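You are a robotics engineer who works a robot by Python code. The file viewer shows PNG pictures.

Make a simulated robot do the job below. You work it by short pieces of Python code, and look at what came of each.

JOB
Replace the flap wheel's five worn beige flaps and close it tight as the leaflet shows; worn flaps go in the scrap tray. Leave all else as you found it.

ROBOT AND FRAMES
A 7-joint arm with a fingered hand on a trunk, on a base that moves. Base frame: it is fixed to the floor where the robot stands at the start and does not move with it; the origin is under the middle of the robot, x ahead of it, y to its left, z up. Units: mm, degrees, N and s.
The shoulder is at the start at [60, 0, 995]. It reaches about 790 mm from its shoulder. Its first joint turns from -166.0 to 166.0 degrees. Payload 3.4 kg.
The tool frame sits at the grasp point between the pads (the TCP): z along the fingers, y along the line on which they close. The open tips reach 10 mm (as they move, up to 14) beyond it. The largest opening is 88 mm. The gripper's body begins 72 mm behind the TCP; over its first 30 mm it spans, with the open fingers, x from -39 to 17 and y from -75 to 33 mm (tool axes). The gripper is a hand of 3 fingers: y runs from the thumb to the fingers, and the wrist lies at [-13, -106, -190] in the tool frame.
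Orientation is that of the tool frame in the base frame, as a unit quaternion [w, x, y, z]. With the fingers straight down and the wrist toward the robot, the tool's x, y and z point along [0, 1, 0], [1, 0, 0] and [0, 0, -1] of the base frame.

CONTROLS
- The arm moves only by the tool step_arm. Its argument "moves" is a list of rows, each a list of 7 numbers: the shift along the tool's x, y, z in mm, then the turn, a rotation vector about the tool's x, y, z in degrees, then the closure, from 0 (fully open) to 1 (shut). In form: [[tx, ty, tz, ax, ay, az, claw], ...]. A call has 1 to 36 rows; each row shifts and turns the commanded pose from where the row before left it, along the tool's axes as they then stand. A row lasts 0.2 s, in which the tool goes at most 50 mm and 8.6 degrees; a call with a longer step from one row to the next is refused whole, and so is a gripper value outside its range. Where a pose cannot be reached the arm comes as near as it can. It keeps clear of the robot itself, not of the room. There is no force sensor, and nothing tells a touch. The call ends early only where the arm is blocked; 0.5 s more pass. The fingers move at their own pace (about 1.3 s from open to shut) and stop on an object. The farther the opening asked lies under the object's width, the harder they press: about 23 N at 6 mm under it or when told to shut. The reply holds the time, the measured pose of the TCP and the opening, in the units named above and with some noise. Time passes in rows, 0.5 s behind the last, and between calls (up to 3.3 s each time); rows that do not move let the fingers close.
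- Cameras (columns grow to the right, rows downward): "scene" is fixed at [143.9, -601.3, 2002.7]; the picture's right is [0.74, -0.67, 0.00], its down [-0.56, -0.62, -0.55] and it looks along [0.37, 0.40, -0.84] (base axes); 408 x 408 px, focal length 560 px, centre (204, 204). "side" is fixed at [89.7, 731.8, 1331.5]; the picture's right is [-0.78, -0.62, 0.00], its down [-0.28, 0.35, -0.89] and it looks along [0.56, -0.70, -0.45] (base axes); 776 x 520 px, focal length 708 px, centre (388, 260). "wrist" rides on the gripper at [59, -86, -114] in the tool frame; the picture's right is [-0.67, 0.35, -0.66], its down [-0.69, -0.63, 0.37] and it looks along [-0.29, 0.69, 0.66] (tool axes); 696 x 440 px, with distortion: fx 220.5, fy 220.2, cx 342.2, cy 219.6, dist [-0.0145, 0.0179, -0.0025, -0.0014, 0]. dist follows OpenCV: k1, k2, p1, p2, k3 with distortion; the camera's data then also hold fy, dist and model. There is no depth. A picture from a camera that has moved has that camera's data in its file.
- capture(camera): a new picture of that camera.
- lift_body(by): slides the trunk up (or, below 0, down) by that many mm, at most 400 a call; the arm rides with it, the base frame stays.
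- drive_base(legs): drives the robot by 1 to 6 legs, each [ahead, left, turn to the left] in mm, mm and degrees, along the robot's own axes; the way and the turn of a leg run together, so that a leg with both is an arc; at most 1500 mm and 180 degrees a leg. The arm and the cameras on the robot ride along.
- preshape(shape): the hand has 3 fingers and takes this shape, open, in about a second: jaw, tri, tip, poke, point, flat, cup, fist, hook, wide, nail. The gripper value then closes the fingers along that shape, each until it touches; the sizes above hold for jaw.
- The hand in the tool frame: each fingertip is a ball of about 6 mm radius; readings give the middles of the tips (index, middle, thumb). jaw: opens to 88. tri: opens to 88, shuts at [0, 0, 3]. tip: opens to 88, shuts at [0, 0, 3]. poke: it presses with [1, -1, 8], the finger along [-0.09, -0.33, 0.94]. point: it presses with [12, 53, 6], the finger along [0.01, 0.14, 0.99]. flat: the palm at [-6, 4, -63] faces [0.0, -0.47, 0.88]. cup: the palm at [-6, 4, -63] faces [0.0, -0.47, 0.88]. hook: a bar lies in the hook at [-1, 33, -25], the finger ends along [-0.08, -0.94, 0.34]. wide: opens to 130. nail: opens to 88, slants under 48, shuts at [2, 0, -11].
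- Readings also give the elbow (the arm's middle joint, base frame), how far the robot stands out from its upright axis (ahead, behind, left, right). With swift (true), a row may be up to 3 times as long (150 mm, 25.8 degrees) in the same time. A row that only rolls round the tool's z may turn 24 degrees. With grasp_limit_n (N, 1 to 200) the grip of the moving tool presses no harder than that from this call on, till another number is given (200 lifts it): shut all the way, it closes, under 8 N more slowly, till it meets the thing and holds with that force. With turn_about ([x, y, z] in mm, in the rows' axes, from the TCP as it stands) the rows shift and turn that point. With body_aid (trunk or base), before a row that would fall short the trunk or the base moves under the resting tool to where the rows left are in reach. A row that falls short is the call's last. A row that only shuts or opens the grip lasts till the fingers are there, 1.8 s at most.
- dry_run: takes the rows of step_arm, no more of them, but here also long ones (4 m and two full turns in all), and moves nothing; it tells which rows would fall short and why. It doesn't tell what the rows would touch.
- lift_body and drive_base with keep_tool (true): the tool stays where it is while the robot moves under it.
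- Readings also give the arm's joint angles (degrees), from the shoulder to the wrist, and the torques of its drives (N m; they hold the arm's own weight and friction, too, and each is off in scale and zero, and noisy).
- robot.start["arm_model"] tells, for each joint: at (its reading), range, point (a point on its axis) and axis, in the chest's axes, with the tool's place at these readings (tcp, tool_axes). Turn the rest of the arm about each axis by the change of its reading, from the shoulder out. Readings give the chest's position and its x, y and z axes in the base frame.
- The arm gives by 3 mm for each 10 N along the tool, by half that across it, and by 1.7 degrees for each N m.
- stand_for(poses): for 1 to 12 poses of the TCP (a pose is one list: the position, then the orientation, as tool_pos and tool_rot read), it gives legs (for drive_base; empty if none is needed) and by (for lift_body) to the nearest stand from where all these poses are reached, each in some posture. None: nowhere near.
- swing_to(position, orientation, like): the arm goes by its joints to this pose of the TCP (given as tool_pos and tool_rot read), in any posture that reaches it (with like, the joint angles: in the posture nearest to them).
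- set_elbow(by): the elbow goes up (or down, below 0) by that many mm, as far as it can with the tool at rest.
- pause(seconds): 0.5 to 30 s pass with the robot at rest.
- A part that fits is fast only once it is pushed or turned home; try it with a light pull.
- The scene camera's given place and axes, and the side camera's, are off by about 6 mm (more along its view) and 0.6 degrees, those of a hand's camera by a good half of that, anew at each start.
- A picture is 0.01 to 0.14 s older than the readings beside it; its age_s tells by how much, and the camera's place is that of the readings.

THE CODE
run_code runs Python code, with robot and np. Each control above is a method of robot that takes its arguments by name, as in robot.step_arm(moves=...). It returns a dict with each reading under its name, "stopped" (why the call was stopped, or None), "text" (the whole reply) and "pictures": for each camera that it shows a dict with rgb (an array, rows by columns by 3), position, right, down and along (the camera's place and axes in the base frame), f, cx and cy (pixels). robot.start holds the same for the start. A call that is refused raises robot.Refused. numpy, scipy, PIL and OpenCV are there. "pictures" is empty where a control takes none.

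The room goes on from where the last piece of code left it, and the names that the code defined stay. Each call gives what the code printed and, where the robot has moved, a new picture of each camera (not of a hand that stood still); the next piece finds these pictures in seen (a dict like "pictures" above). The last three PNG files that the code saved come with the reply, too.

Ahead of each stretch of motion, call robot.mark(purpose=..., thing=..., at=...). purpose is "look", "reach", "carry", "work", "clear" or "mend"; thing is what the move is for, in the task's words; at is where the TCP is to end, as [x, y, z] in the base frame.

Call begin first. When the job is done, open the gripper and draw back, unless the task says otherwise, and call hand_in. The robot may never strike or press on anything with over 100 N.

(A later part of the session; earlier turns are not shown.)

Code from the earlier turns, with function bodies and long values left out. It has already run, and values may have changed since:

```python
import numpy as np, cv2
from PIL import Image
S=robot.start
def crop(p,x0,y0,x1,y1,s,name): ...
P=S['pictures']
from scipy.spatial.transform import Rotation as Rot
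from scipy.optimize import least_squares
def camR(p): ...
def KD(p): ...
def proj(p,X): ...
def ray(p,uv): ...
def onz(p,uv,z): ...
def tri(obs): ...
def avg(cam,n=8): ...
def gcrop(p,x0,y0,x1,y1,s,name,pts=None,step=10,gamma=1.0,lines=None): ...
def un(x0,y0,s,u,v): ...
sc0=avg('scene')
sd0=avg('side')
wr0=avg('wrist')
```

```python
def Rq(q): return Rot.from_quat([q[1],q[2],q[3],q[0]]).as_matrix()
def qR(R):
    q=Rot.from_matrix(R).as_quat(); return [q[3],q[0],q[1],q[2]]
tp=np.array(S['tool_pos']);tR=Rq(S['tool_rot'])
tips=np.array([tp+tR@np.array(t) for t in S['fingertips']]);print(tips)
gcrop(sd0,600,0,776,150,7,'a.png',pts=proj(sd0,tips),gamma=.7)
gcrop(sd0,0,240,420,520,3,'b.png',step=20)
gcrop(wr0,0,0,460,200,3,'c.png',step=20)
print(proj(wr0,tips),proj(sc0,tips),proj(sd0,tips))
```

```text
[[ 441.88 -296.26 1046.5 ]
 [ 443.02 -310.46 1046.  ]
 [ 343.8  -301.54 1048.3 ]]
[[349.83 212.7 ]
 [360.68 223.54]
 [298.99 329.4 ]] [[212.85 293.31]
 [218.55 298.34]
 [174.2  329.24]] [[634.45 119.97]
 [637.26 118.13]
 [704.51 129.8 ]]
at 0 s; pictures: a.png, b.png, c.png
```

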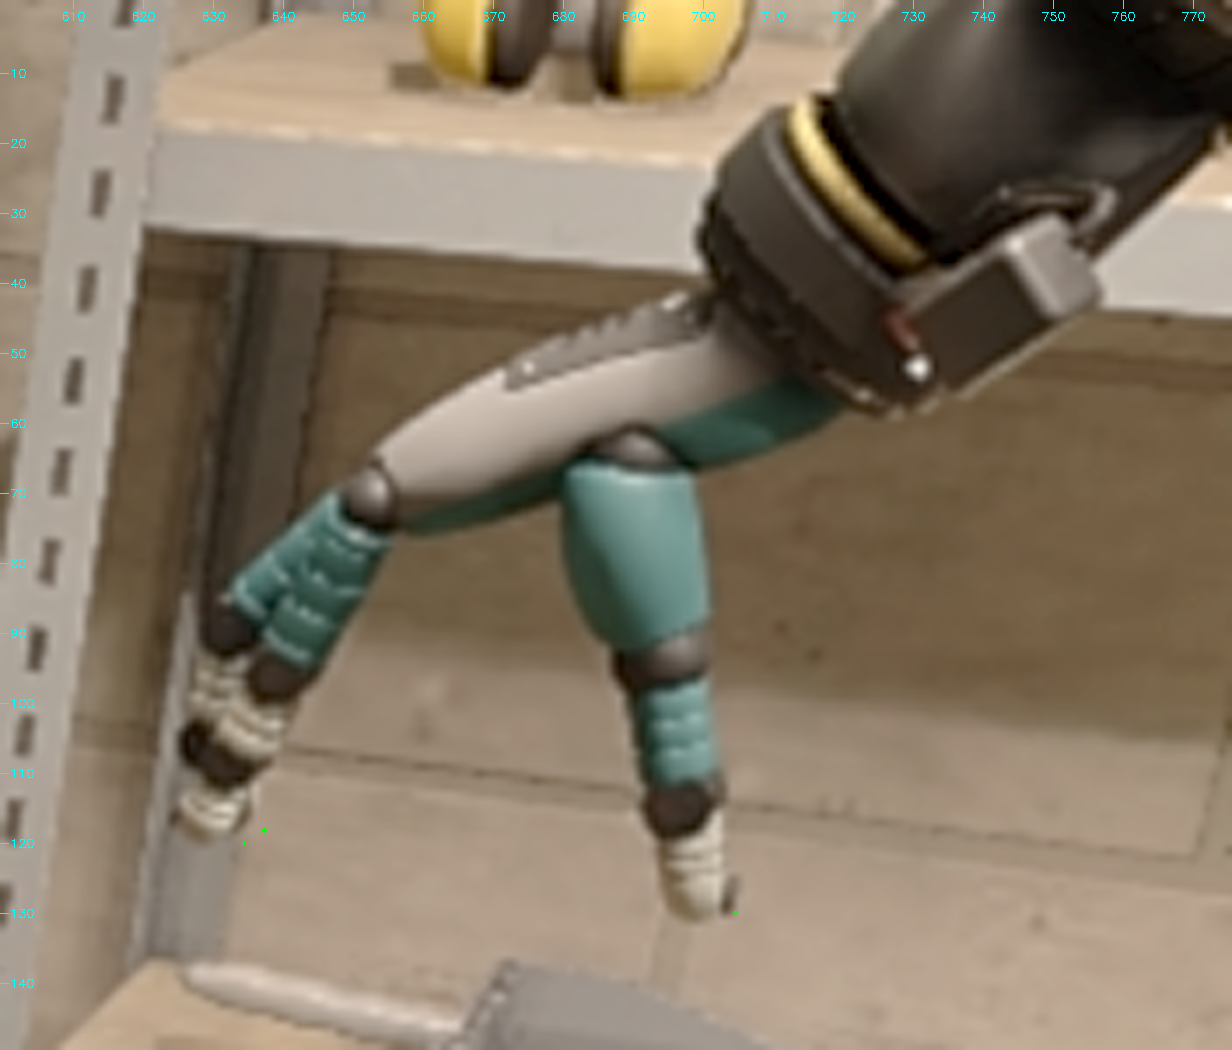

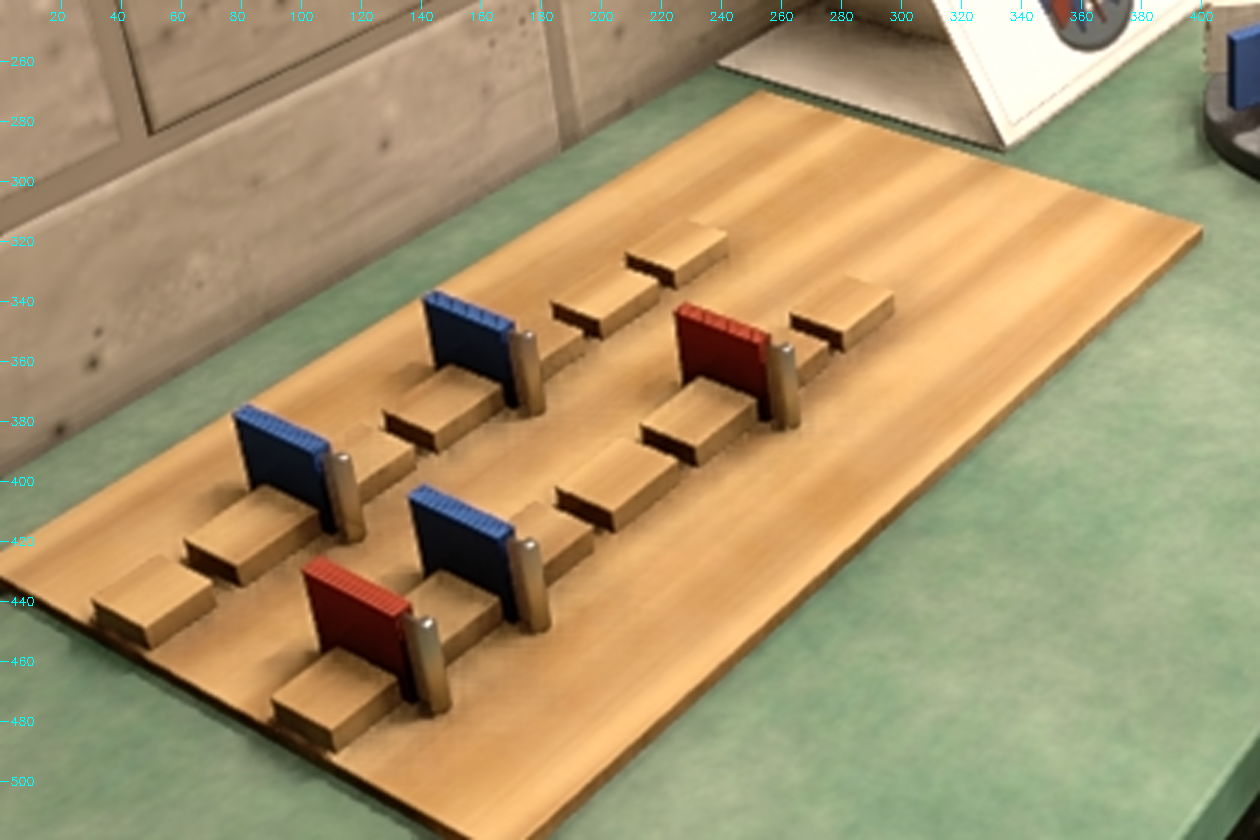

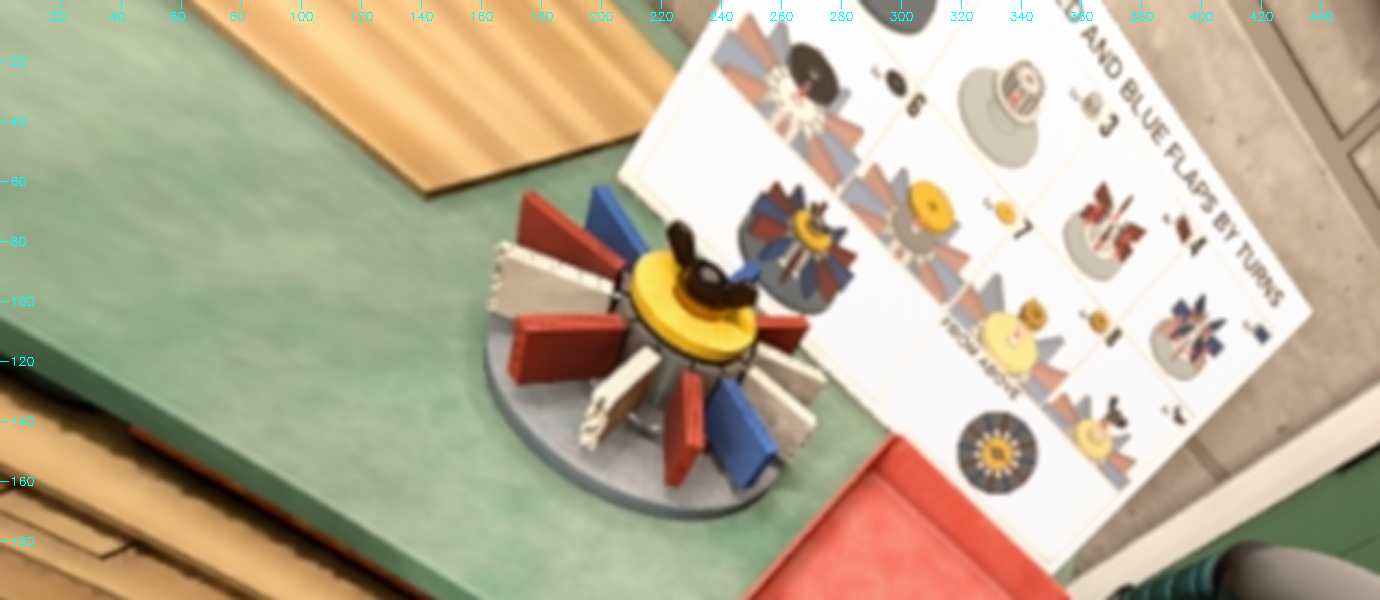

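```python
def corr(p,d,wrist=False):
    # d: shift (camera axes, mm) and turn (camera axes, deg)
    R=camR(p); q=dict(p); q['position']=p['position']+R.T@d[:3]
    R2=(R.T@Rot.from_rotvec(np.radians(d[3:6])).as_matrix()).T
    q['right'],q['down'],q['along']=R2; return q
IM={'sc':sc0,'sd':sd0,'w0':wr0}
PT={
'spindle':dict(sc=un(155,180,12,562,418),sd=un(390,190,9,590,255),w0=un(150,50,9,782,378)),
'lTR':dict(sc=un(195,65,6,1231,597),sd=un(235,45,5,780,60),w0=un(0,0,3,1312,312)),
'lTL':dict(sc=un(195,65,6,283,41),sd=un(235,45,5,47,303)),
'lBL':dict(sc=un(40,55,7,1126,850),sd=un(235,45,5,502,1218),w0=un(150,50,9,502,76)),
'lBR':dict(sc=un(170,200,6,998,414),sd=un(430,160,7,184,272)),
'lab':dict(sc=un(170,200,6,816,174),sd=un(390,190,9,274,59),w0=un(200,130,6,796,127)),
'tFR':dict(sc=un(170,200,6,592,1034),sd=un(430,160,7,1268,488),w0=un(200,130,6,722,1008)),
'bFR':dict(sc=un(40,55,7,865,1028),sd=un(0,240,3,1203,228),w0=un(0,0,3,427,190)),
'sTL':dict(sc=un(170,200,6,270,650),sd=un(430,160,7,985,545),w0=un(200,130,6,360,598)),
'sTR':dict(sc=un(170,200,6,481,828),sd=un(430,160,7,1128,412),w0=un(200,130,6,652,809)),
'pR1':dict(sc=un(40,55,7,220,322),sd=un(0,240,3,426,622)),
'pB1':dict(sc=un(40,55,7,300,382),sd=un(0,240,3,527,543)),
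'pR2':dict(sc=un(40,55,7,550,556),sd=un(0,240,3,783,347)),
'pB2':dict(sc=un(40,55,7,473,248),sd=un(0,240,3,341,457)),
'pB3':dict(sc=un(40,55,7,636,358),sd=un(0,240,3,526,335)),
'oR1':dict(sc=un(40,55,7,320,247),sd=un(0,240,3,312,563)),
'oB1':dict(sc=un(40,55,7,400,299),sd=un(0,240,3,417,489)),
'oR2':dict(sc=un(40,55,7,650,470),sd=un(0,240,3,682,307)),
'oB2':dict(sc=un(40,55,7,566,171),sd=un(0,240,3,242,409)),
'oB3':dict(sc=un(40,55,7,732,276),sd=un(0,240,3,430,296)),
'blk1':dict(sc=un(40,55,7,797,648),sd=un(0,240,3,862,277)),
'blk2':dict(sc=un(40,55,7,958,507),sd=un(0,240,3,695,222)),
}
KN=[('sd',tips[2],un(600,0,7,695,893),1.),('sd',tips[0],un(600,0,7,208,812),1.),('sc',tips[1],un(170,200,6,272,605),1.),
    ('w0',tips[2],un(200,130,6,597,1222),2.),('w0',tips[0],un(200,130,6,910,512),1.5),('w0',tips[1],un(200,130,6,978,585),1.5)]
# wheel: top outer end of flap k (k clockwise from the far beige one)
WO=[('sc',0,un(155,180,12,598,178)),('sc',1,un(155,180,12,798,225)),('sc',2,un(155,180,12,935,358)),('sc',5,un(155,180,12,738,850)),('sc',6,un(155,180,12,525,872)),('sc',8,un(155,180,12,178,665)),('sc',10,un(155,180,12,228,305)),('sc',11,un(155,180,12,392,190)),
 ('sd',1,un(390,190,9,138,357)),('sd',2,un(390,190,9,287,283)),('sd',5,un(390,190,9,942,329)),('sd',6,un(390,190,9,1056,422)),('sd',8,un(390,190,9,902,622)),('sd',10,un(390,190,9,392,638)),('sd',11,un(390,190,9,187,562)),
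 ('w0',5,un(150,50,9,965,905)),('w0',6,un(150,50,9,738,888)),('w0',8,un(150,50,9,215,520)),('w0',10,un(150,50,9,236,126)),('w0',11,un(150,50,9,450,108)),('w0',2,un(150,50,9,1070,512))]
names=list(PT)
def unpack(x):
    C={k:corr(IM[k],x[6*i:6*i+6]) for i,k in enumerate(['sc','sd','w0'])}
    return C,x[18:23],dict(zip(names,x[23:].reshape(-1,3)))
def res(x):
    C,w,X=unpack(x); r=[x[0:12]/np.array([5,5,8,.5,.5,.5]*2),x[12:18]/np.array([2.5,2.5,3,.3,.3,.3])]
    for n in names:
        for k,uv in PT[n].items(): r.append((proj(C[k],X[n])[0]-uv)/.5)
    for k,Xk,uv,s in KN: r.append((proj(C[k],Xk)[0]-uv)/s)
    for k,i,uv in WO:
        a=np.radians(w[3]-30*i); r.append((proj(C[k],[w[0]+w[4]*np.cos(a),w[1]+w[4]*np.sin(a),w[2]])[0]-uv)/.5)
    r.append((X['spindle'][:2]-w[:2])/.3)
    z=np.array([X[n][2] for n in ['oR1','oB1','oR2','oB2','oB3']]); r.append((z-z.mean())/.3)
    r.append([(X['lBL'][2]-X['lBR'][2])/.5,(X['lTL'][2]-X['lTR'][2])/.5,(X['bFR'][2]+35-z.mean())/5])
    return np.concatenate(r)
x0=np.r_[np.zeros(18),605,-90,885,45,72,np.concatenate([tri([(IM[k],uv) for k,uv in PT[n].items()])[0] for n in names])]
o=least_squares(res,x0,loss='soft_l1');C,w,X=unpack(o.x)
print(o.x[:18].reshape(3,6),w,np.sqrt(np.mean(o.fun**2)))
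for n in names: print(n,X[n])
dSC,dSD,dW=o.x[:18].reshape(3,6)
```

```text
[[-0.23 -4.47  6.23 -0.09  0.46  0.05]
 [ 3.31  2.45  0.29 -0.14  0.2   0.1 ]
 [-0.19 -1.9  -1.22  0.15 -0.19  0.09]] [608.36 -93.94 873.68  42.57  81.36] 0.6994666624886426
spindle [608.31 -94.04 907.51]
lTR [ 932.39 -353.08 1065.65]
lTL [ 877.64   61.76 1065.76]
lBL [729.63  42.32 805.72]
lBR [ 785.1  -373.47  805.89]
lab [ 792.48 -262.12  844.72]
tFR [ 491.93 -434.64  800.86]
bFR [603.55  45.21 806.83]
sTL [ 493.71 -262.79  845.6 ]
sTR [ 503.82 -362.9   843.32]
pR1 [615.82 454.08 844.83]
pB1 [622.52 408.46 844.68]
pR2 [640.84 271.66 845.02]
pB2 [716.63 420.8  844.66]
pB3 [728.34 329.67 844.95]
oR1 [670.45 461.42 845.97]
oB1 [676.83 415.49 846.01]
oR2 [694.04 278.33 845.96]
oB2 [770.51 428.18 846.01]
oB3 [782.35 337.17 845.94]
blk1 [687.6  185.02 816.11]
blk2 [782.2  199.88 816.3 ]
at 0 s; pictures: none, as the robot has not moved
```

```python
sc=C['sc'];sd=C['sd'];w0=C['w0']
WC=np.array([608.36,-93.94])
def circ(c,r,z,n=48):
    a=np.linspace(0,2*np.pi,n); return np.c_[c[0]+r*np.cos(a),c[1]+r*np.sin(a),np.full(n,z)]
def fitcirc(obs,r0,z0,c=None):
    c=WC if c is None else c
    def f(x):
        out=[]
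        for p,uv in obs:
            Q=onz(p,uv,x[1]); out.append(np.linalg.norm(Q[:2]-c)-x[0])
        return out
    o=least_squares(f,[r0,z0]); return o.x,o.fun
U=lambda u,v:(sd,un(390,190,9,u,v)); V=lambda u,v:(w0,un(150,50,9,u,v))
print('cap top',fitcirc([U(402,362),U(760,362),U(580,433),U(480,420),U(690,417),U(470,305),U(690,305)],28,888))
print('base top',fitcirc([U(102,765),U(1026,775),U(600,984),U(300,935),U(880,922)],76,815))
print('base bot',fitcirc([U(600,1056),U(300,1005),U(880,995),U(105,830),U(1022,845)],76,802))
crop_=gcrop(sd,425,200,485,255,20,'a.png',step=5,gamma=.6)
gcrop(w0,200,68,260,130,20,'b.png',step=5,gamma=.6)
gcrop(sc,180,200,222,240,24,'c.png',step=5,gamma=.6)
```

```text
cap top (array([ 29.36, 888.84]), array([ 0.84,  0.21, -0.15,  1.15, -1.58, -1.18,  0.71]))
base top (array([ 78.92, 814.66]), array([ 0.92, -0.11,  0.99,  1.22, -3.02]))
base bot (array([ 78.84, 801.12]), array([ 0.92,  0.64, -2.08,  0.26,  0.27]))
at 0 s; pictures: a.png, b.png, c.png
```

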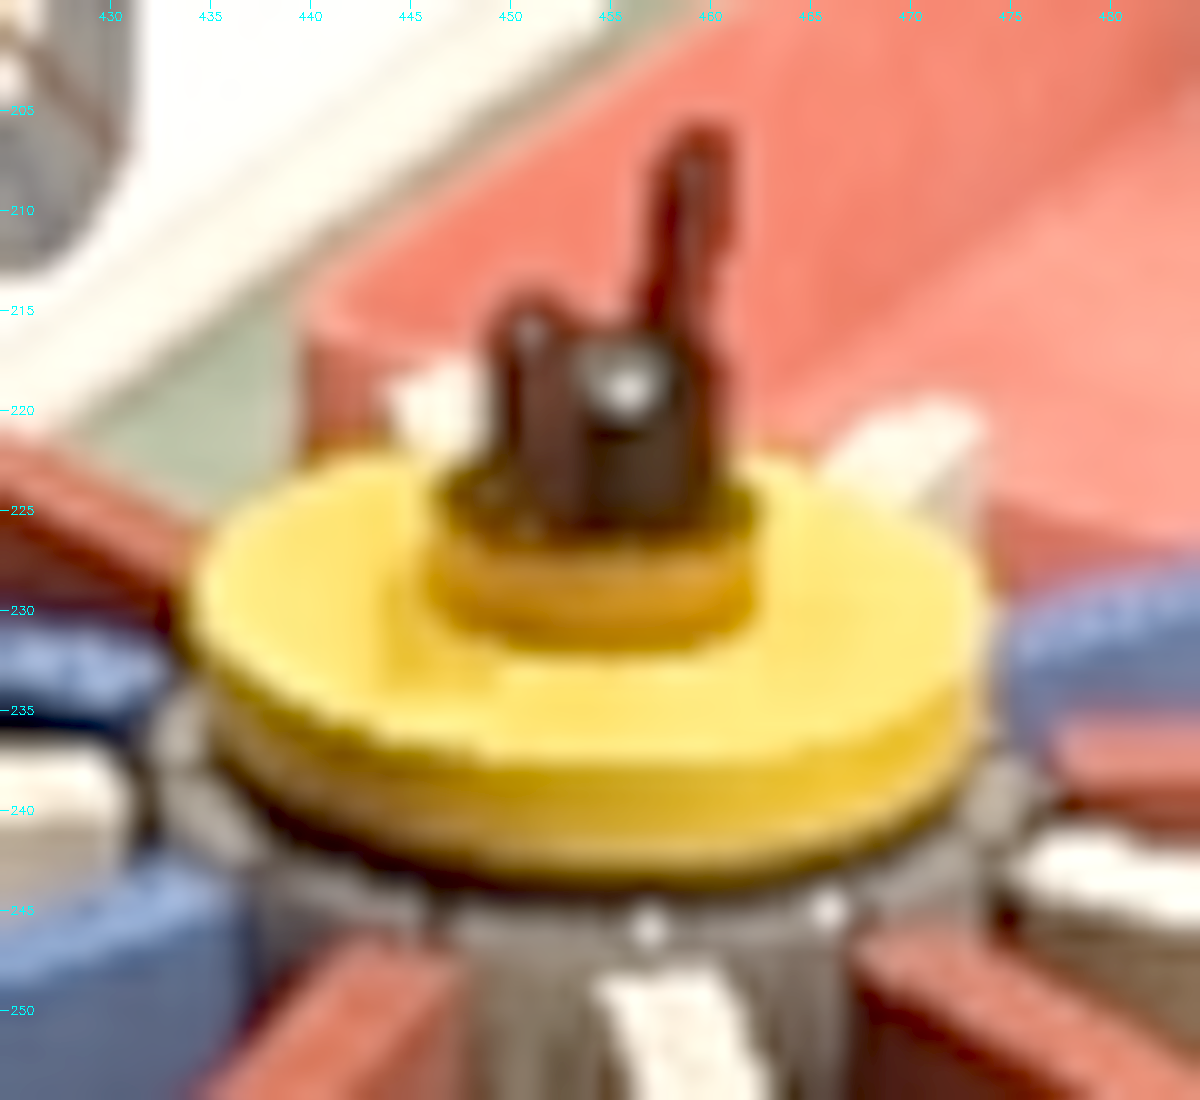

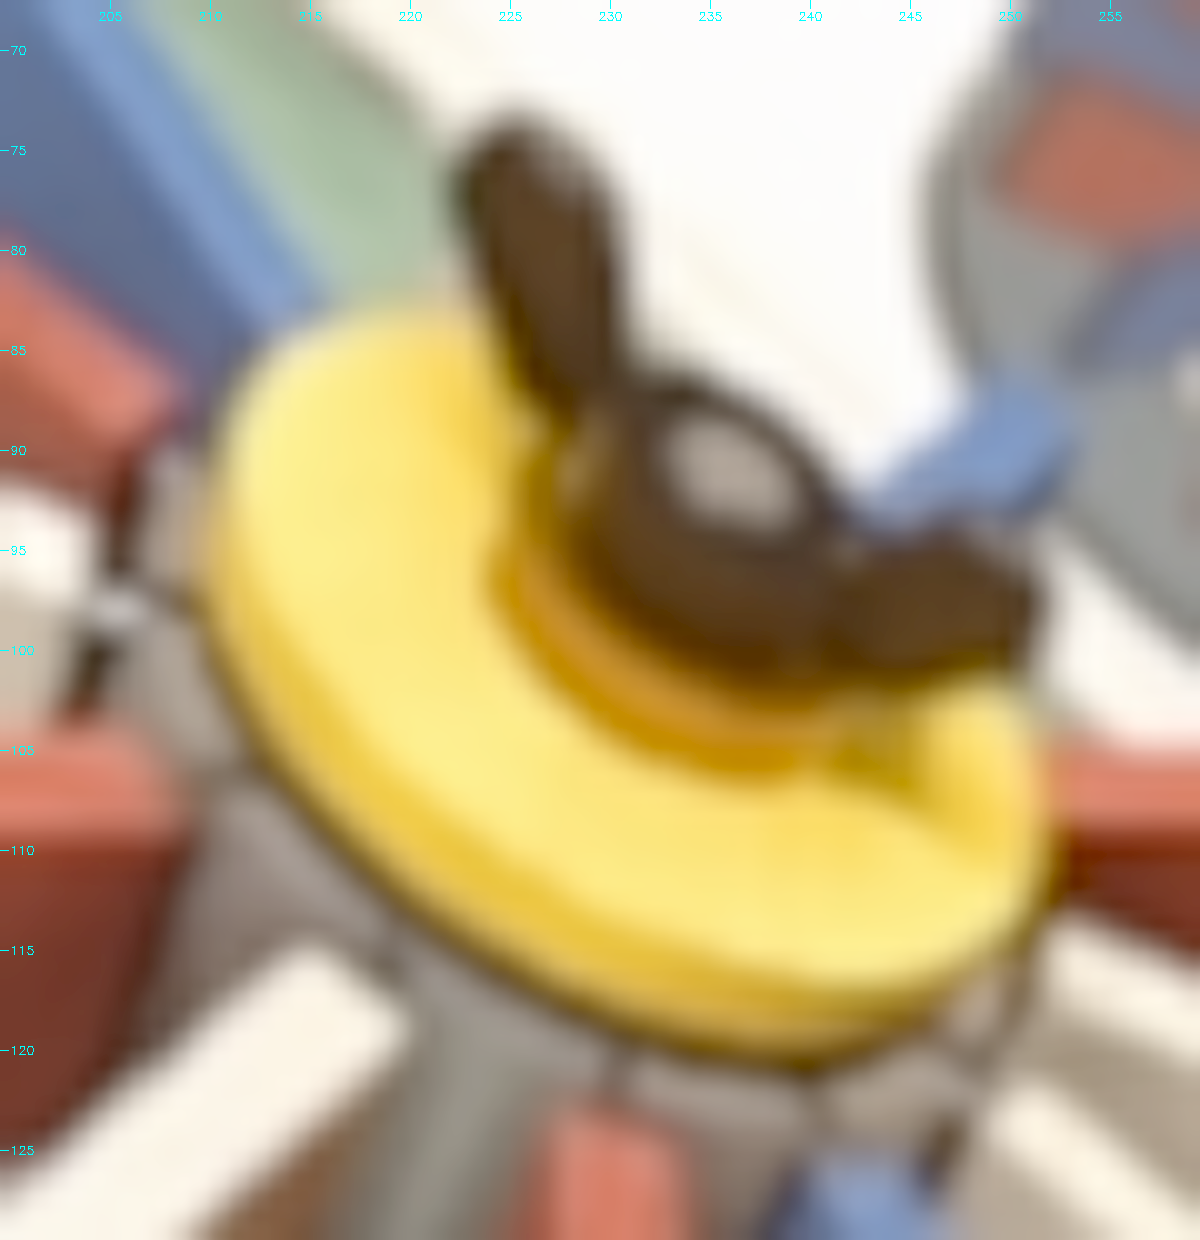

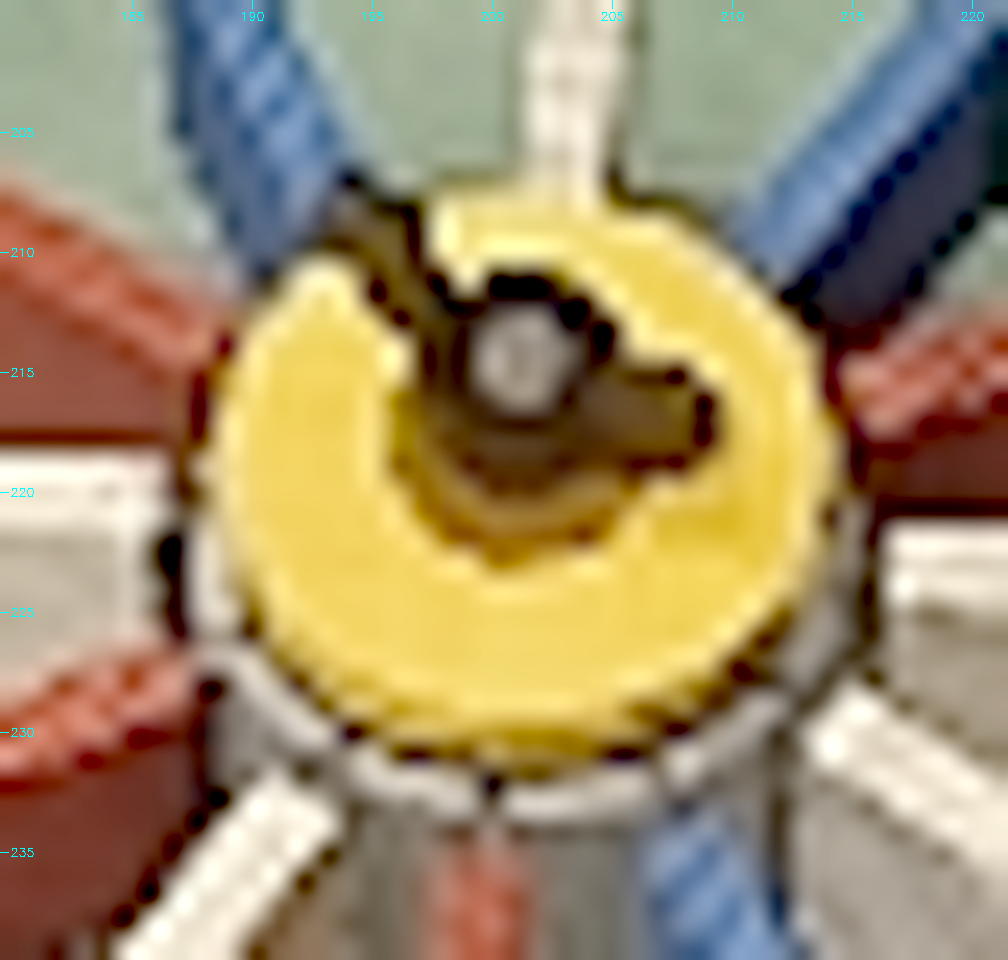

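```python
U=lambda u,v:(sd,un(425,200,20,u,v)); V=lambda u,v:(w0,un(200,68,20,u,v)); W=lambda u,v:(sc,un(180,200,24,u,v))
a,e=tri([U(530,320),V(525,150),W(360,200)]);print(a,e)
b,e=tri([U(700,155),V(1000,570),W(680,395)]);print(b,e)
print('wing dir',np.degrees(np.arctan2(*(a-b)[[1,0]])),(a+b)/2,np.linalg.norm(a-b))
def axis_z(p,uv,r):
    # height at which the ray meets the cylinder of radius r about the wheel's axis (near side)
    d=ray(p,uv);o=p['position'];A=d[:2]@d[:2];B=2*d[:2]@(o[:2]-WC);Cc=(o[:2]-WC)@(o[:2]-WC)-r*r
    t=(-B-np.sqrt(B*B-4*A*Cc))/2/A; return (o+t*d)[2]
for n,uv,r in [('cap top',(590,765),30),('cap bot',(590,872),30),('washer bot',(590,905),29),('spacer bot',(595,658),12),('spacer top',(595,562),12),('nut bot',(610,535),9)]:
    print(n,axis_z(*U(*uv),r))
print('robot base corner',tri([(sd,np.array([760,366.])),(sc,np.array([66,347.]))]))
print(onz(sc,(66,347),300),onz(sc,(66,347),250),onz(sc,(66,347),350))
gcrop(sc,0,220,200,408,5,'a.png',step=20,gamma=.6)
gcrop(sd,400,250,776,520,3,'b.png',step=20,gamma=.6)
gcrop(w0,0,100,350,440,3,'c.png',step=20,gamma=.6)
```

```text
[603.32 -75.49 918.92] [array([0.02, 0.17]), array([0.4 , 0.03]), array([-0.16,  0.  ])]
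[ 611.91 -111.84  917.7 ] [array([0.14, 0.25]), array([ 0.17, -0.24]), array([0.01, 0.02])]
wing dir 103.29756154508719 [607.62 -93.66 918.31] 37.36696423108746
cap top 889.0299088621852
cap bot 880.3605469249756
washer bot 877.1956357998513
spacer bot 889.4344431337813
spacer top 897.244812849284
nut bot 898.1241505060592
robot base corner (array([ 186.83, -109.9 ,  823.95]), [array([-14.31,  -5.25]), array([-6.03,  5.57])])
[227.73 108.67 300.  ] [230.06 129.39 250.  ] [225.4   87.94 350.  ]
at 0 s; pictures: a.png, b.png, c.png
```

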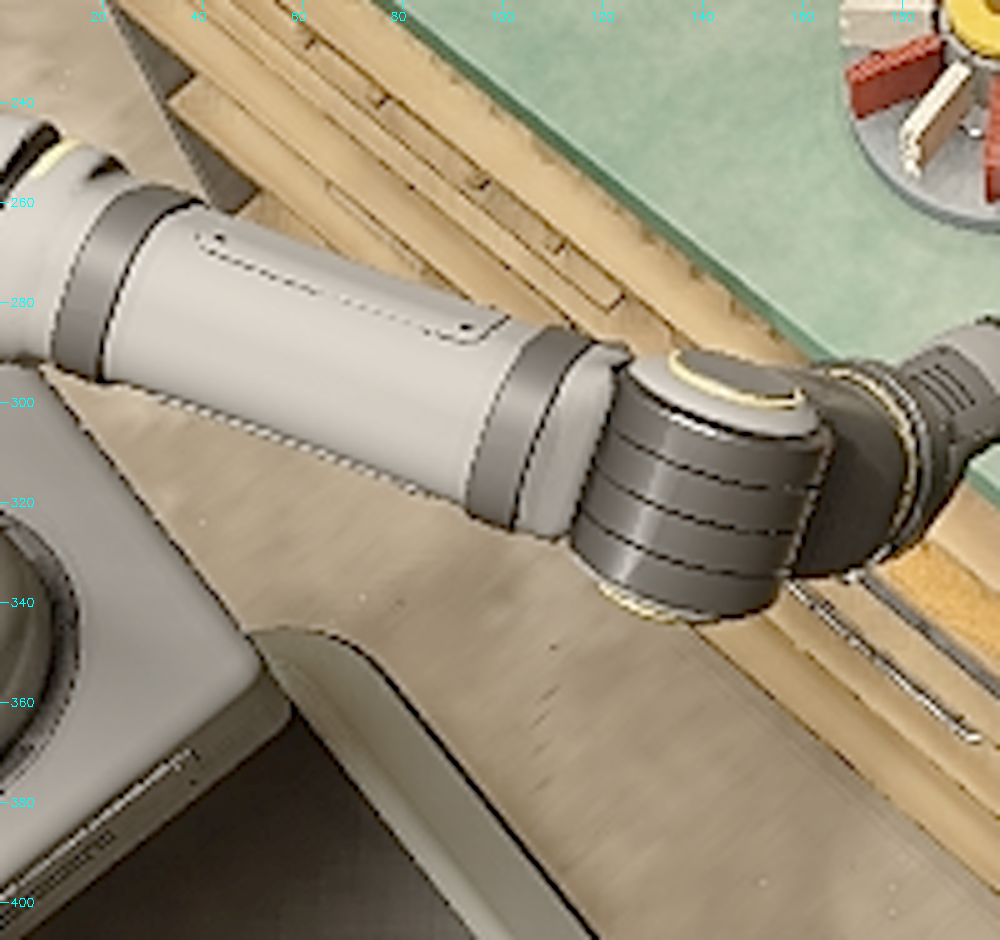

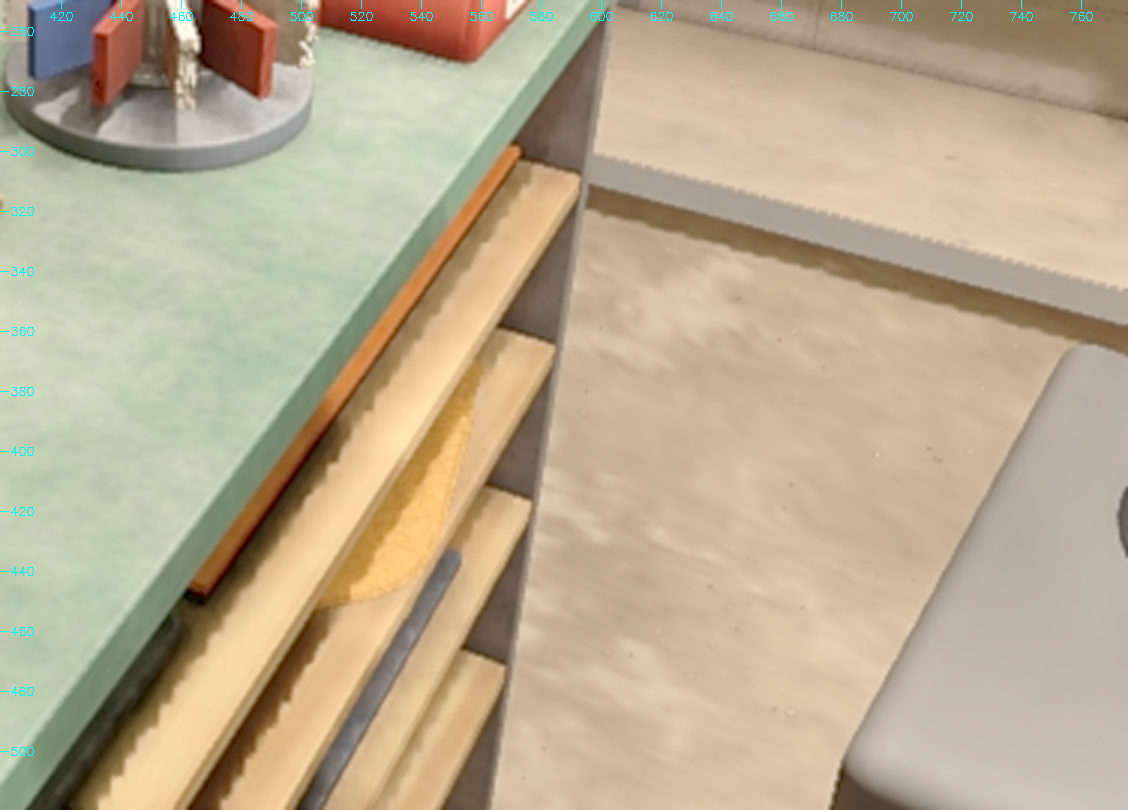

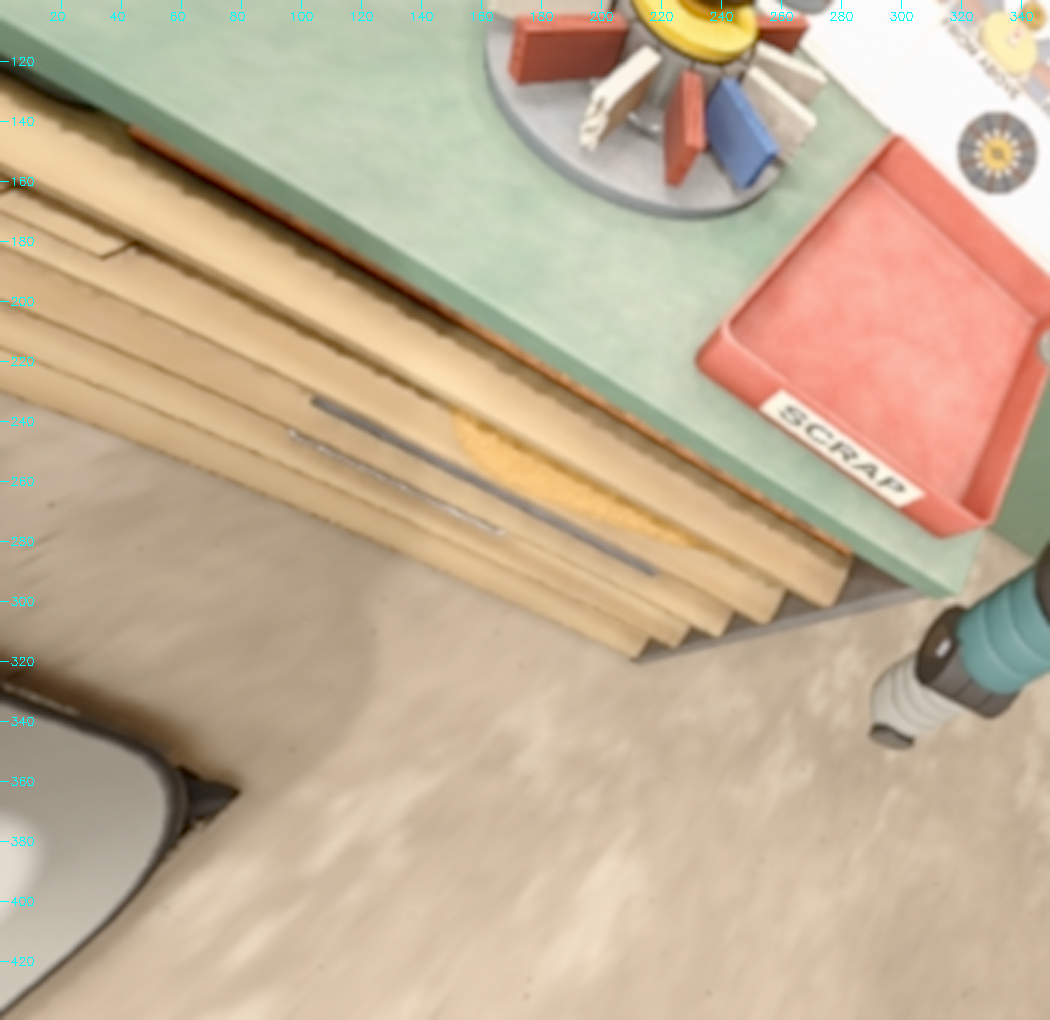

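```python
AM=S['arm_model'];AT=np.array(AM['at']);PNT=np.array(AM['point']);AX=np.array(AM['axis']);AX/=np.linalg.norm(AX,axis=1)[:,None];RNG=np.array(AM['range'])
TCP0=np.array(AM['tcp']);TR0=np.array(AM['tool_axes']).T
u_,s_,v_=np.linalg.svd(TR0);TR0=u_@v_
def rv(a,t):
    K=np.array([[0,-a[2],a[1]],[a[2],0,-a[0]],[-a[1],a[0],0]]);return np.eye(3)+np.sin(t)*K+(1-np.cos(t))*K@K
def fk(q,full=False):
    R=np.eye(3);t=np.zeros(3);ps=[];ax=[]
    for i in range(7):
        ps.append(R@PNT[i]+t);ax.append(R@AX[i])
        Ri=rv(AX[i],np.radians(q[i]-AT[i]));t=t+R@(PNT[i]-Ri@PNT[i]);R=R@Ri
    if full: return R@TCP0+t,R@TR0,np.array(ps),np.array(ax)
    return R@TCP0+t,R@TR0
def Rz(a): return rv(np.array([0,0,1.]),np.radians(a))
def Ry(a): return rv(np.array([0,1.,0]),np.radians(a))
def Rx(a): return rv(np.array([1.,0,0]),np.radians(a))
R0=np.array([[0,1,0],[1,0,0],[0,0,-1.]])
def RT(psi,tilt=0,roll=0): return Rz(psi)@R0@Ry(-tilt)@Rx(roll)   # tilt>0: wrist leans to the tool's +x side
def ik(p,R,q0,it=60,mid=0.0):
    q=np.array(q0,float)
    for k in range(it):
        t,Rc,ps,ax=fk(q,True)
        e=np.r_[p-t,200*Rot.from_matrix(R@Rc.T).as_rotvec()]
        J=np.r_[np.cross(ax,t-ps).T,200*ax.T]
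        Ji=J.T@np.linalg.inv(J@J.T+30*np.eye(6))
        dq=np.degrees(Ji@e)
        if mid and k<it-10:
            m=(q-RNG.mean(1))/(np.ptp(RNG,axis=1)/2);g=-m**5*mid;dq+=(np.eye(7)-np.linalg.pinv(J)@J)@g
        q=np.clip(q+dq*min(1,15/max(abs(dq).max(),1e-9)),RNG[:,0],RNG[:,1])
        if not mid and np.linalg.norm(e)<.05: break
    t,Rc=fk(q);return q,np.linalg.norm(np.r_[p-t,200*Rot.from_matrix(R@Rc.T).as_rotvec()])
TA=7.6;nU=Rz(TA)[:,0];nV=Rz(TA)[:,1]
print(RT(0,30)@np.array([-13,-106,-190]))
def dirv(a): return np.array([np.cos(np.radians(a)),np.sin(np.radians(a)),0])
def slot_ang(k): return 42.57-30*k
def test(u,v,h,tilt,head=TA):
    cp=u*nU+v*nV+[0,0,h];cR=Rz(head);out=[]
    def go(name,p,psi,tl):
        # walk there from yaw 0
        q,_=ik(cR.T@(np.array([590,50,1000.])-cp),cR.T@RT(0),[0,30,0,90,0,40,-90],mid=8)
        for f in np.linspace(0.2,1,5):
            q,e=ik(cR.T@(np.array([590,50,1000.])*(1-f)+f*p-cp),cR.T@RT(psi*f,tl*f),q,it=30,mid=8)
        print(' ',name,round(psi),'err %.1f'%e,q.round(0),'margin',np.minimum(q-RNG[:,0],RNG[:,1]-q).min().round())
    for psi in [-137,-107,-77,13,73,103]: go('nut',np.r_[WC,912],psi,0)
    for k in [0,3,4,7,9]:
        a=slot_ang(k);psi=(a+90+180)%360-180
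        for z in (863,925): go('slot%d'%k,np.r_[WC,z]+58*dirv(a),psi,tilt)
    for n in ['R1','R2','B1','B2','B3']:
        go(n,X['p'+n]*[1,1,0]+32*nU+[0,0,836],97.6,tilt)
test(145,20,1000,25)
```

```text
[-106.     83.74  171.04]
  nut -137 err 0.0 [  7.  36. -12.  77. -22.  91. 131.] margin 24.0
  nut -107 err 0.0 [ 13.  25.   1.  94. -38.  74. 117.] margin 41.0
  nut -77 err 0.0 [ 18.  14.   4. 110. -47.  53.  99.] margin 37.0
  nut 13 err 0.0 [  6.  12. -34. 115.  54.  39. -82.] margin 32.0
  nut 73 err 0.0 [  25.   33.  -21.   84.   46.   83. -123.] margin 32.0
  nut 103 err 0.0 [  35.   42.   -2.   67.   28.   97. -135.] margin 18.0
  slot0 133 err 0.0 [  48.   54.   26.   63.   15.   92. -163.] margin 9.0
  slot0 133 err 0.0 [  45.   49.   22.   58.   20.  100. -161.] margin 11.0
  slot3 43 err 0.0 [  25.   23.  -17.  111.   75.   37. -142.] margin 30.0
  slot3 43 err 0.0 [  17.   17.  -26.  107.   63.   42. -128.] margin 40.0
  slot4 13 err 0.0 [  48.   15.   15.  122.   85.    4. -133.] margin 25.0
  slot4 13 err 0.0 [ 13.   7. -23. 119.  42.  15. -84.] margin 28.0
  slot7 -77 err 0.0 [ 18.  25.   7. 107. -49.  69.  92.] margin 40.0
  slot7 -77 err 0.0 [ 19.  18.   8. 104. -46.  76.  84.] margin 39.0
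  slot9 -137 err 0.0 [  9.  46. -12.  73.  -9. 101. 118.] margin 14.0
  slot9 -137 err 0.0 [  8.  41. -14.  70. -10. 110. 115.] margin 5.0
  R1 98 err 0.0 [-12.  50.  27.  76.  12.  21. -85.] margin 68.0
  R2 98 err 0.0 [   7.   37.   19.   96.   50.   31. -133.] margin 39.0
  B1 98 err 0.0 [ -6.  46.  27.  84.  24.  21. -99.] margin 63.0
  B2 98 err 0.0 [-12.  68.  23.  41.  13.  41. -91.] margin 39.0
  B3 98 err 0.0 [  -0.   59.   21.   58.   25.   40. -107.] margin 56.0
at 0 s; pictures: none, as the robot has not moved
```

```python
r=robot.capture(camera='wrist');print(r.keys())
A_=np.array([robot.capture(camera='wrist')['pictures']['wrist']['position'] for i in range(5)]);print(A_)
for h in (1000,1060):
    print(h);test(145,0,h,22)
d=robot.dry_run(moves=[[0,0,-0.2,0,0,-22,0]]);print(d['text'])
```

```text
dict_keys(['stopped', 'text', 'taken', 'pictures'])
[[ 307.3 -243.  1162.3]
 [ 307.3 -243.  1162.3]
 [ 307.3 -243.  1162.3]
 [ 307.3 -243.  1162.3]
 [ 307.3 -243.  1162.3]]
1000
  nut -137 err 0.0 [  4.  35. -13.  79. -21.  91. 133.] margin 24.0
  nut -107 err 0.0 [ 11.  24.   1.  96. -37.  75. 120.] margin 40.0
  nut -77 err 0.0 [ 16.  13.   5. 111. -47.  55. 101.] margin 36.0
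  nut 13 err 0.0 [  1.  10. -36. 118.  53.  37. -80.] margin 29.0
  nut 73 err 0.0 [  19.   31.  -25.   88.   48.   82. -123.] margin 33.0
  nut 103 err 0.0 [  30.   39.   -6.   72.   31.   95. -136.] margin 20.0
  slot0 133 err 0.0 [  42.   51.   21.   66.   18.   91. -162.] margin 10.0
  slot0 133 err 0.0 [  40.   46.   17.   62.   22.   99. -159.] margin 13.0
  slot3 43 err 0.0 [  19.   23.  -21.  111.   73.   38. -137.] margin 35.0
  slot3 43 err 0.0 [  12.   16.  -30.  108.   62.   43. -123.] margin 39.0
  slot4 13 err 0.0 [  33.   14.    0.  123.   76.    8. -119.] margin 24.0
  slot4 13 err 0.0 [  7.   6. -27. 120.  39.  17. -79.] margin 27.0
  slot7 -77 err 0.0 [ 17.  23.   7. 110. -48.  68.  95.] margin 37.0
  slot7 -77 err 0.0 [ 18.  16.   8. 107. -45.  75.  87.] margin 40.0
  slot9 -137 err 0.0 [  5.  43. -12.  78.  -9.  99. 122.] margin 16.0
  slot9 -137 err 0.0 [  4.  38. -14.  74. -10. 107. 120.] margin 8.0
  R1 98 err 0.0 [-15.  53.  26.  69.   9.  26. -79.] margin 65.0
  R2 98 err 0.0 [   3.   38.   17.   93.   46.   33. -125.] margin 47.0
  B1 98 err 0.0 [-10.  48.  25.  78.  20.  25. -92.] margin 69.0
  B2 98 err 0.4 [-19.  81.  24.  14.   7.  55. -84.] margin 12.0
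  B3 98 err 0.0 [  -5.   62.   19.   50.   23.   45. -101.] margin 48.0
1060
  nut -137 err 0.0 [ -1.  42. -19.  82. -16.  83. 134.] margin 32.0
  nut -107 err 0.0 [  4.  30.  -7.  99. -35.  66. 123.] margin 48.0
  nut -77 err 0.0 [  8.  20.  -3. 114. -50.  47. 110.] margin 33.0
  nut 13 err 0.0 [  7.  18. -30. 121.  71.  33. -97.] margin 26.0
  nut 73 err 0.0 [  22.   36.  -21.   91.   50.   75. -128.] margin 40.0
  nut 103 err 0.0 [  32.   44.   -4.   75.   30.   88. -139.] margin 27.0
  slot0 133 err 0.0 [  46.   59.   27.   66.   11.   84. -162.] margin 10.0
  slot0 133 err 0.0 [  43.   51.   22.   66.   17.   91. -161.] margin 11.0
  slot3 43 err 0.0 [  28.   31.  -11.  112.   84.   34. -151.] margin 21.0
  slot3 43 err 0.0 [  21.   22.  -19.  111.   72.   38. -136.] margin 36.0
  slot4 13 err 0.0 [ 73.  31.  43. 124.  40. -11. -96.] margin 23.0
  slot4 13 err 0.0 [  35.   13.    2.  123.   73.    8. -115.] margin 24.0
  slot7 -77 err 0.0 [ 10.  31.   0. 111. -50.  60. 102.] margin 36.0
  slot7 -77 err 0.0 [ 12.  22.   2. 110. -47.  67.  94.] margin 37.0
  slot9 -137 err 0.0 [  3.  50. -15.  79.  -5.  91. 122.] margin 24.0
  slot9 -137 err 0.0 [  3.  43. -16.  78.  -7.  99. 121.] margin 16.0
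  R1 98 err 0.0 [-12.  63.  32.  68.  -2.  20. -76.] margin 55.0
  R2 98 err 0.0 [  13.   50.   31.   92.   34.   23. -123.] margin 49.0
  B1 98 err 0.0 [ -5.  58.  32.  77.   9.  19. -89.] margin 60.0
  B2 98 err 1.8 [-18.  86.  28.  17.   5.  48. -87.] margin 15.0
  B3 98 err 0.0 [  -2.   71.   26.   49.   16.   39. -102.] margin 47.0
every row is in reach
fingertips at the last pose, as now bent (base frame): [[437.0, -279.0, 1046.0], [444.0, -291.0, 1045.0], [348.0, -321.0, 1047.0]]
at 0 s; pictures: scene, wrist, side
```

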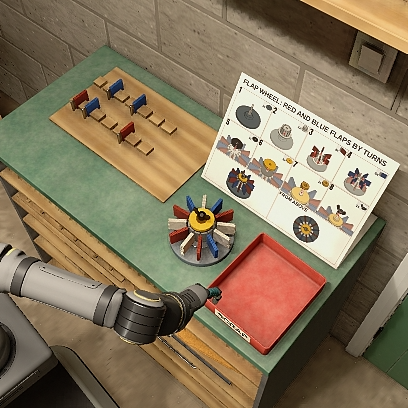

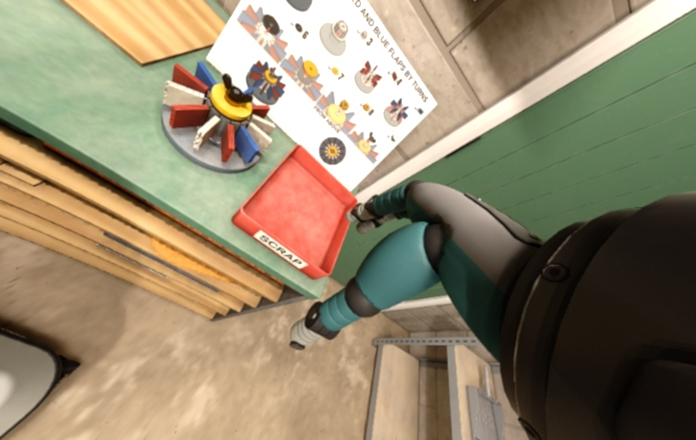

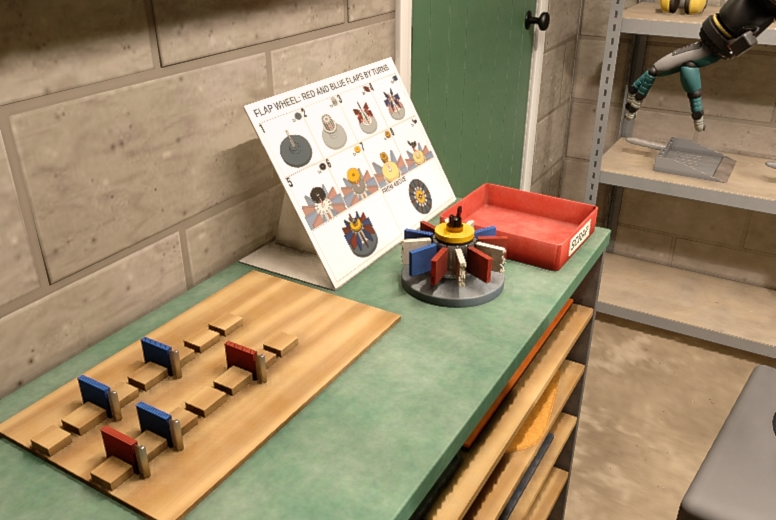

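```python
uv=lambda P:np.array([P@nU,P@nV,P[2]])
for z in (0,50,150,250,300):
    print(z,'caster',onz(w0,un(0,100,3,240,793),z),'body',onz(w0,un(0,100,3,150,745),z),onz(w0,un(0,100,3,20,690),z),'scene',onz(sc,un(0,220,5,370,655),z),onz(sc,un(0,220,5,595,935),z))
print('bench foot',uv(onz(w0,un(0,100,3,632,660),0)))
for px in [(0,320),(480,598)]: print('top edge',uv(onz(w0,un(0,0,3,*px),801)))
print('shelf',uv(tri([(sd,un(400,250,3,580,176)),(w0,un(0,100,3,833,605))])[0]),uv(tri([(sd,un(400,250,3,556,346)),(w0,un(0,100,3,768,622))])[0]))
for n,o_ in [('tray FL',[(sd,un(430,160,7,915,592)),(w0,un(200,130,6,248,475))]),('tray FR',[(sd,un(430,160,7,1172,330)),(w0,un(200,130,6,778,862)),(sc,un(170,200,6,577,890))]),('tray BR',[(sd,un(430,160,7,395,163)),(sc,un(170,200,6,936,478))]),('tray BL',[(sd,un(430,160,7,75,385)),(sc,un(170,200,6,557,197)),(w0,un(200,130,6,594,90))])]:
    Q=tri(o_)[0];print(n,Q,uv(Q))
print('wheel',uv(np.r_[WC,0]))
for n in X: print(n,uv(X[n]))
```

```text
0 caster [ 229.69 -204.43    0.  ] body [ 236.26 -115.43    0.  ] [239.34 -10.4    0.  ] scene [254.39 203.38   0.  ] [254.62 -62.47   0.  ]
50 caster [ 233.04 -206.01   50.  ] body [ 239.32 -120.84   50.  ] [242.27 -20.32  50.  ] scene [251.74 183.4   50.  ] [251.97 -75.81  50.  ]
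150 caster [ 239.73 -209.17  150.  ] body [ 245.45 -131.65  150.  ] [248.14 -40.15 150.  ] scene [246.45 143.43 150.  ] [ 246.66 -102.48  150.  ]
250 caster [ 246.43 -212.33  250.  ] body [ 251.58 -142.46  250.  ] [254.   -59.99 250.  ] scene [241.15 103.47 250.  ] [ 241.36 -129.15  250.  ]
300 caster [ 249.77 -213.91  300.  ] body [ 254.65 -147.86  300.  ] [256.94 -69.9  300.  ] scene [238.51  83.49 300.  ] [ 238.71 -142.48  300.  ]
bench foot [ 436.69 -488.08    0.  ]
top edge [429.14 -41.32 801.  ]
top edge [ 429.77 -195.77  801.  ]
shelf [ 437.1  -483.39  638.97] [ 436.01 -482.49  509.54]
tray FL [ 493.7  -221.63  851.1 ] [ 460.05 -284.98  851.1 ]
tray FR [ 511.35 -402.72  851.14] [ 453.6  -466.81  851.14]
tray BR [ 724.34 -382.86  850.29] [ 667.34 -475.29  850.29]
tray BL [ 705.61 -201.82  850.  ] [ 672.72 -293.37  850.  ]
wheel [ 590.59 -173.57    0.  ]
spindle [ 590.53 -173.67  907.51]
lTR [ 877.5  -473.3  1065.65]
lTL [ 878.09  -54.85 1065.76]
lBL [728.81 -54.55 805.72]
lBR [ 728.81 -474.03  805.89]
lab [ 750.85 -364.63  844.72]
tFR [ 430.12 -495.88  800.86]
bFR [604.22 -35.01 806.83]
sTL [ 454.62 -325.78  845.6 ]
sTR [ 451.4  -426.34  843.32]
pR1 [670.46 368.64 844.83]
pB1 [671.07 322.54 844.68]
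pR2 [671.14 184.52 845.02]
pB2 [765.99 322.33 844.66]
pB3 [765.54 230.45 844.95]
oR1 [725.59 368.69 845.97]
oB1 [725.83 322.32 846.01]
oR2 [724.76 184.1  845.96]
oB2 [820.38 322.51 846.01]
oB3 [820.07 230.73 845.94]
blk1 [706.03  92.46 816.11]
blk2 [801.76  94.67 816.3 ]
at 0 s; pictures: none, as the robot has not moved
```

```python
LOG=[];st={}
def note_r(r,tag=''):
    st['r']=r;st['p']=np.array(r['tool_pos'],float);st['R']=Rq(r['tool_rot']);LOG.append((tag,r))
def ypr(R):
    psi=np.degrees(np.arctan2(R[1,1],R[0,1])); M=(Rz(psi)@R0).T@R
    return np.array([psi,-np.degrees(np.arctan2(M[0,2],M[0,0])),-np.degrees(np.arcsin(R[2,1]))])
def show(r=None):
    r=r or st['r'];p=np.array(r['tool_pos']);R=Rq(r['tool_rot'])
    s='t %.1f pos %s ypr %s w %.1f'%(r['time'],p,ypr(R),r['grip_width'])
    if 'cp' in st: s+=' | dev %s rot %s'%(p-st['cp'],np.degrees(Rot.from_matrix(R@st['cR'].T).as_rotvec()))
    print(s,'| stopped:',r['stopped']);print('   q',r['joint angles'],'tq',r['joint torques'],'tips',r['fingertips'])
tgt=150*nU+30*nV;leg=Rz(-TA/2)@tgt
robot.mark(purpose='reach',thing='wing nut of the flap wheel',at=[575,-196,1049])
r=robot.drive_base(legs=[[float(leg[0]),float(leg[1]),TA]]);note_r(r,'drive');print(r['text'])
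```

```text
time: 1.7
tool_pos: [572.8, -198.2, 1048.2]
tool_rot: [0.0, 0.659, 0.752, 0.0]
grip_width: 87.5
shape: jaw
fingertips: [[5.4, 48.3, 2.5], [-8.8, 49.4, 3.0], [0.4, -49.8, 0.7]]
joint angles: [17.6, 12.0, -42.1, 88.5, 42.8, 66.4, -69.8]
joint torques: [-0.18, -7.47, -1.32, -4.8, 0.18, -0.19, 0.08]
elbow: [276.3, 19.3, 1243.8]
trunk travel left (down, up): [-468.0, 122.0]
robot x, y, heading: [141.5, 47.3, 7.6]
stands out: [457.0, 263.0, 276.0, 360.0]
chest position: [142.3, 49.6, 994.7]
chest axes: [[0.9911, 0.1328, 0.0003], [-0.1328, 0.9911, -0.0001], [-0.0004, 0.0001, 1.0]]
at 2 s; pictures: scene, wrist, side
```

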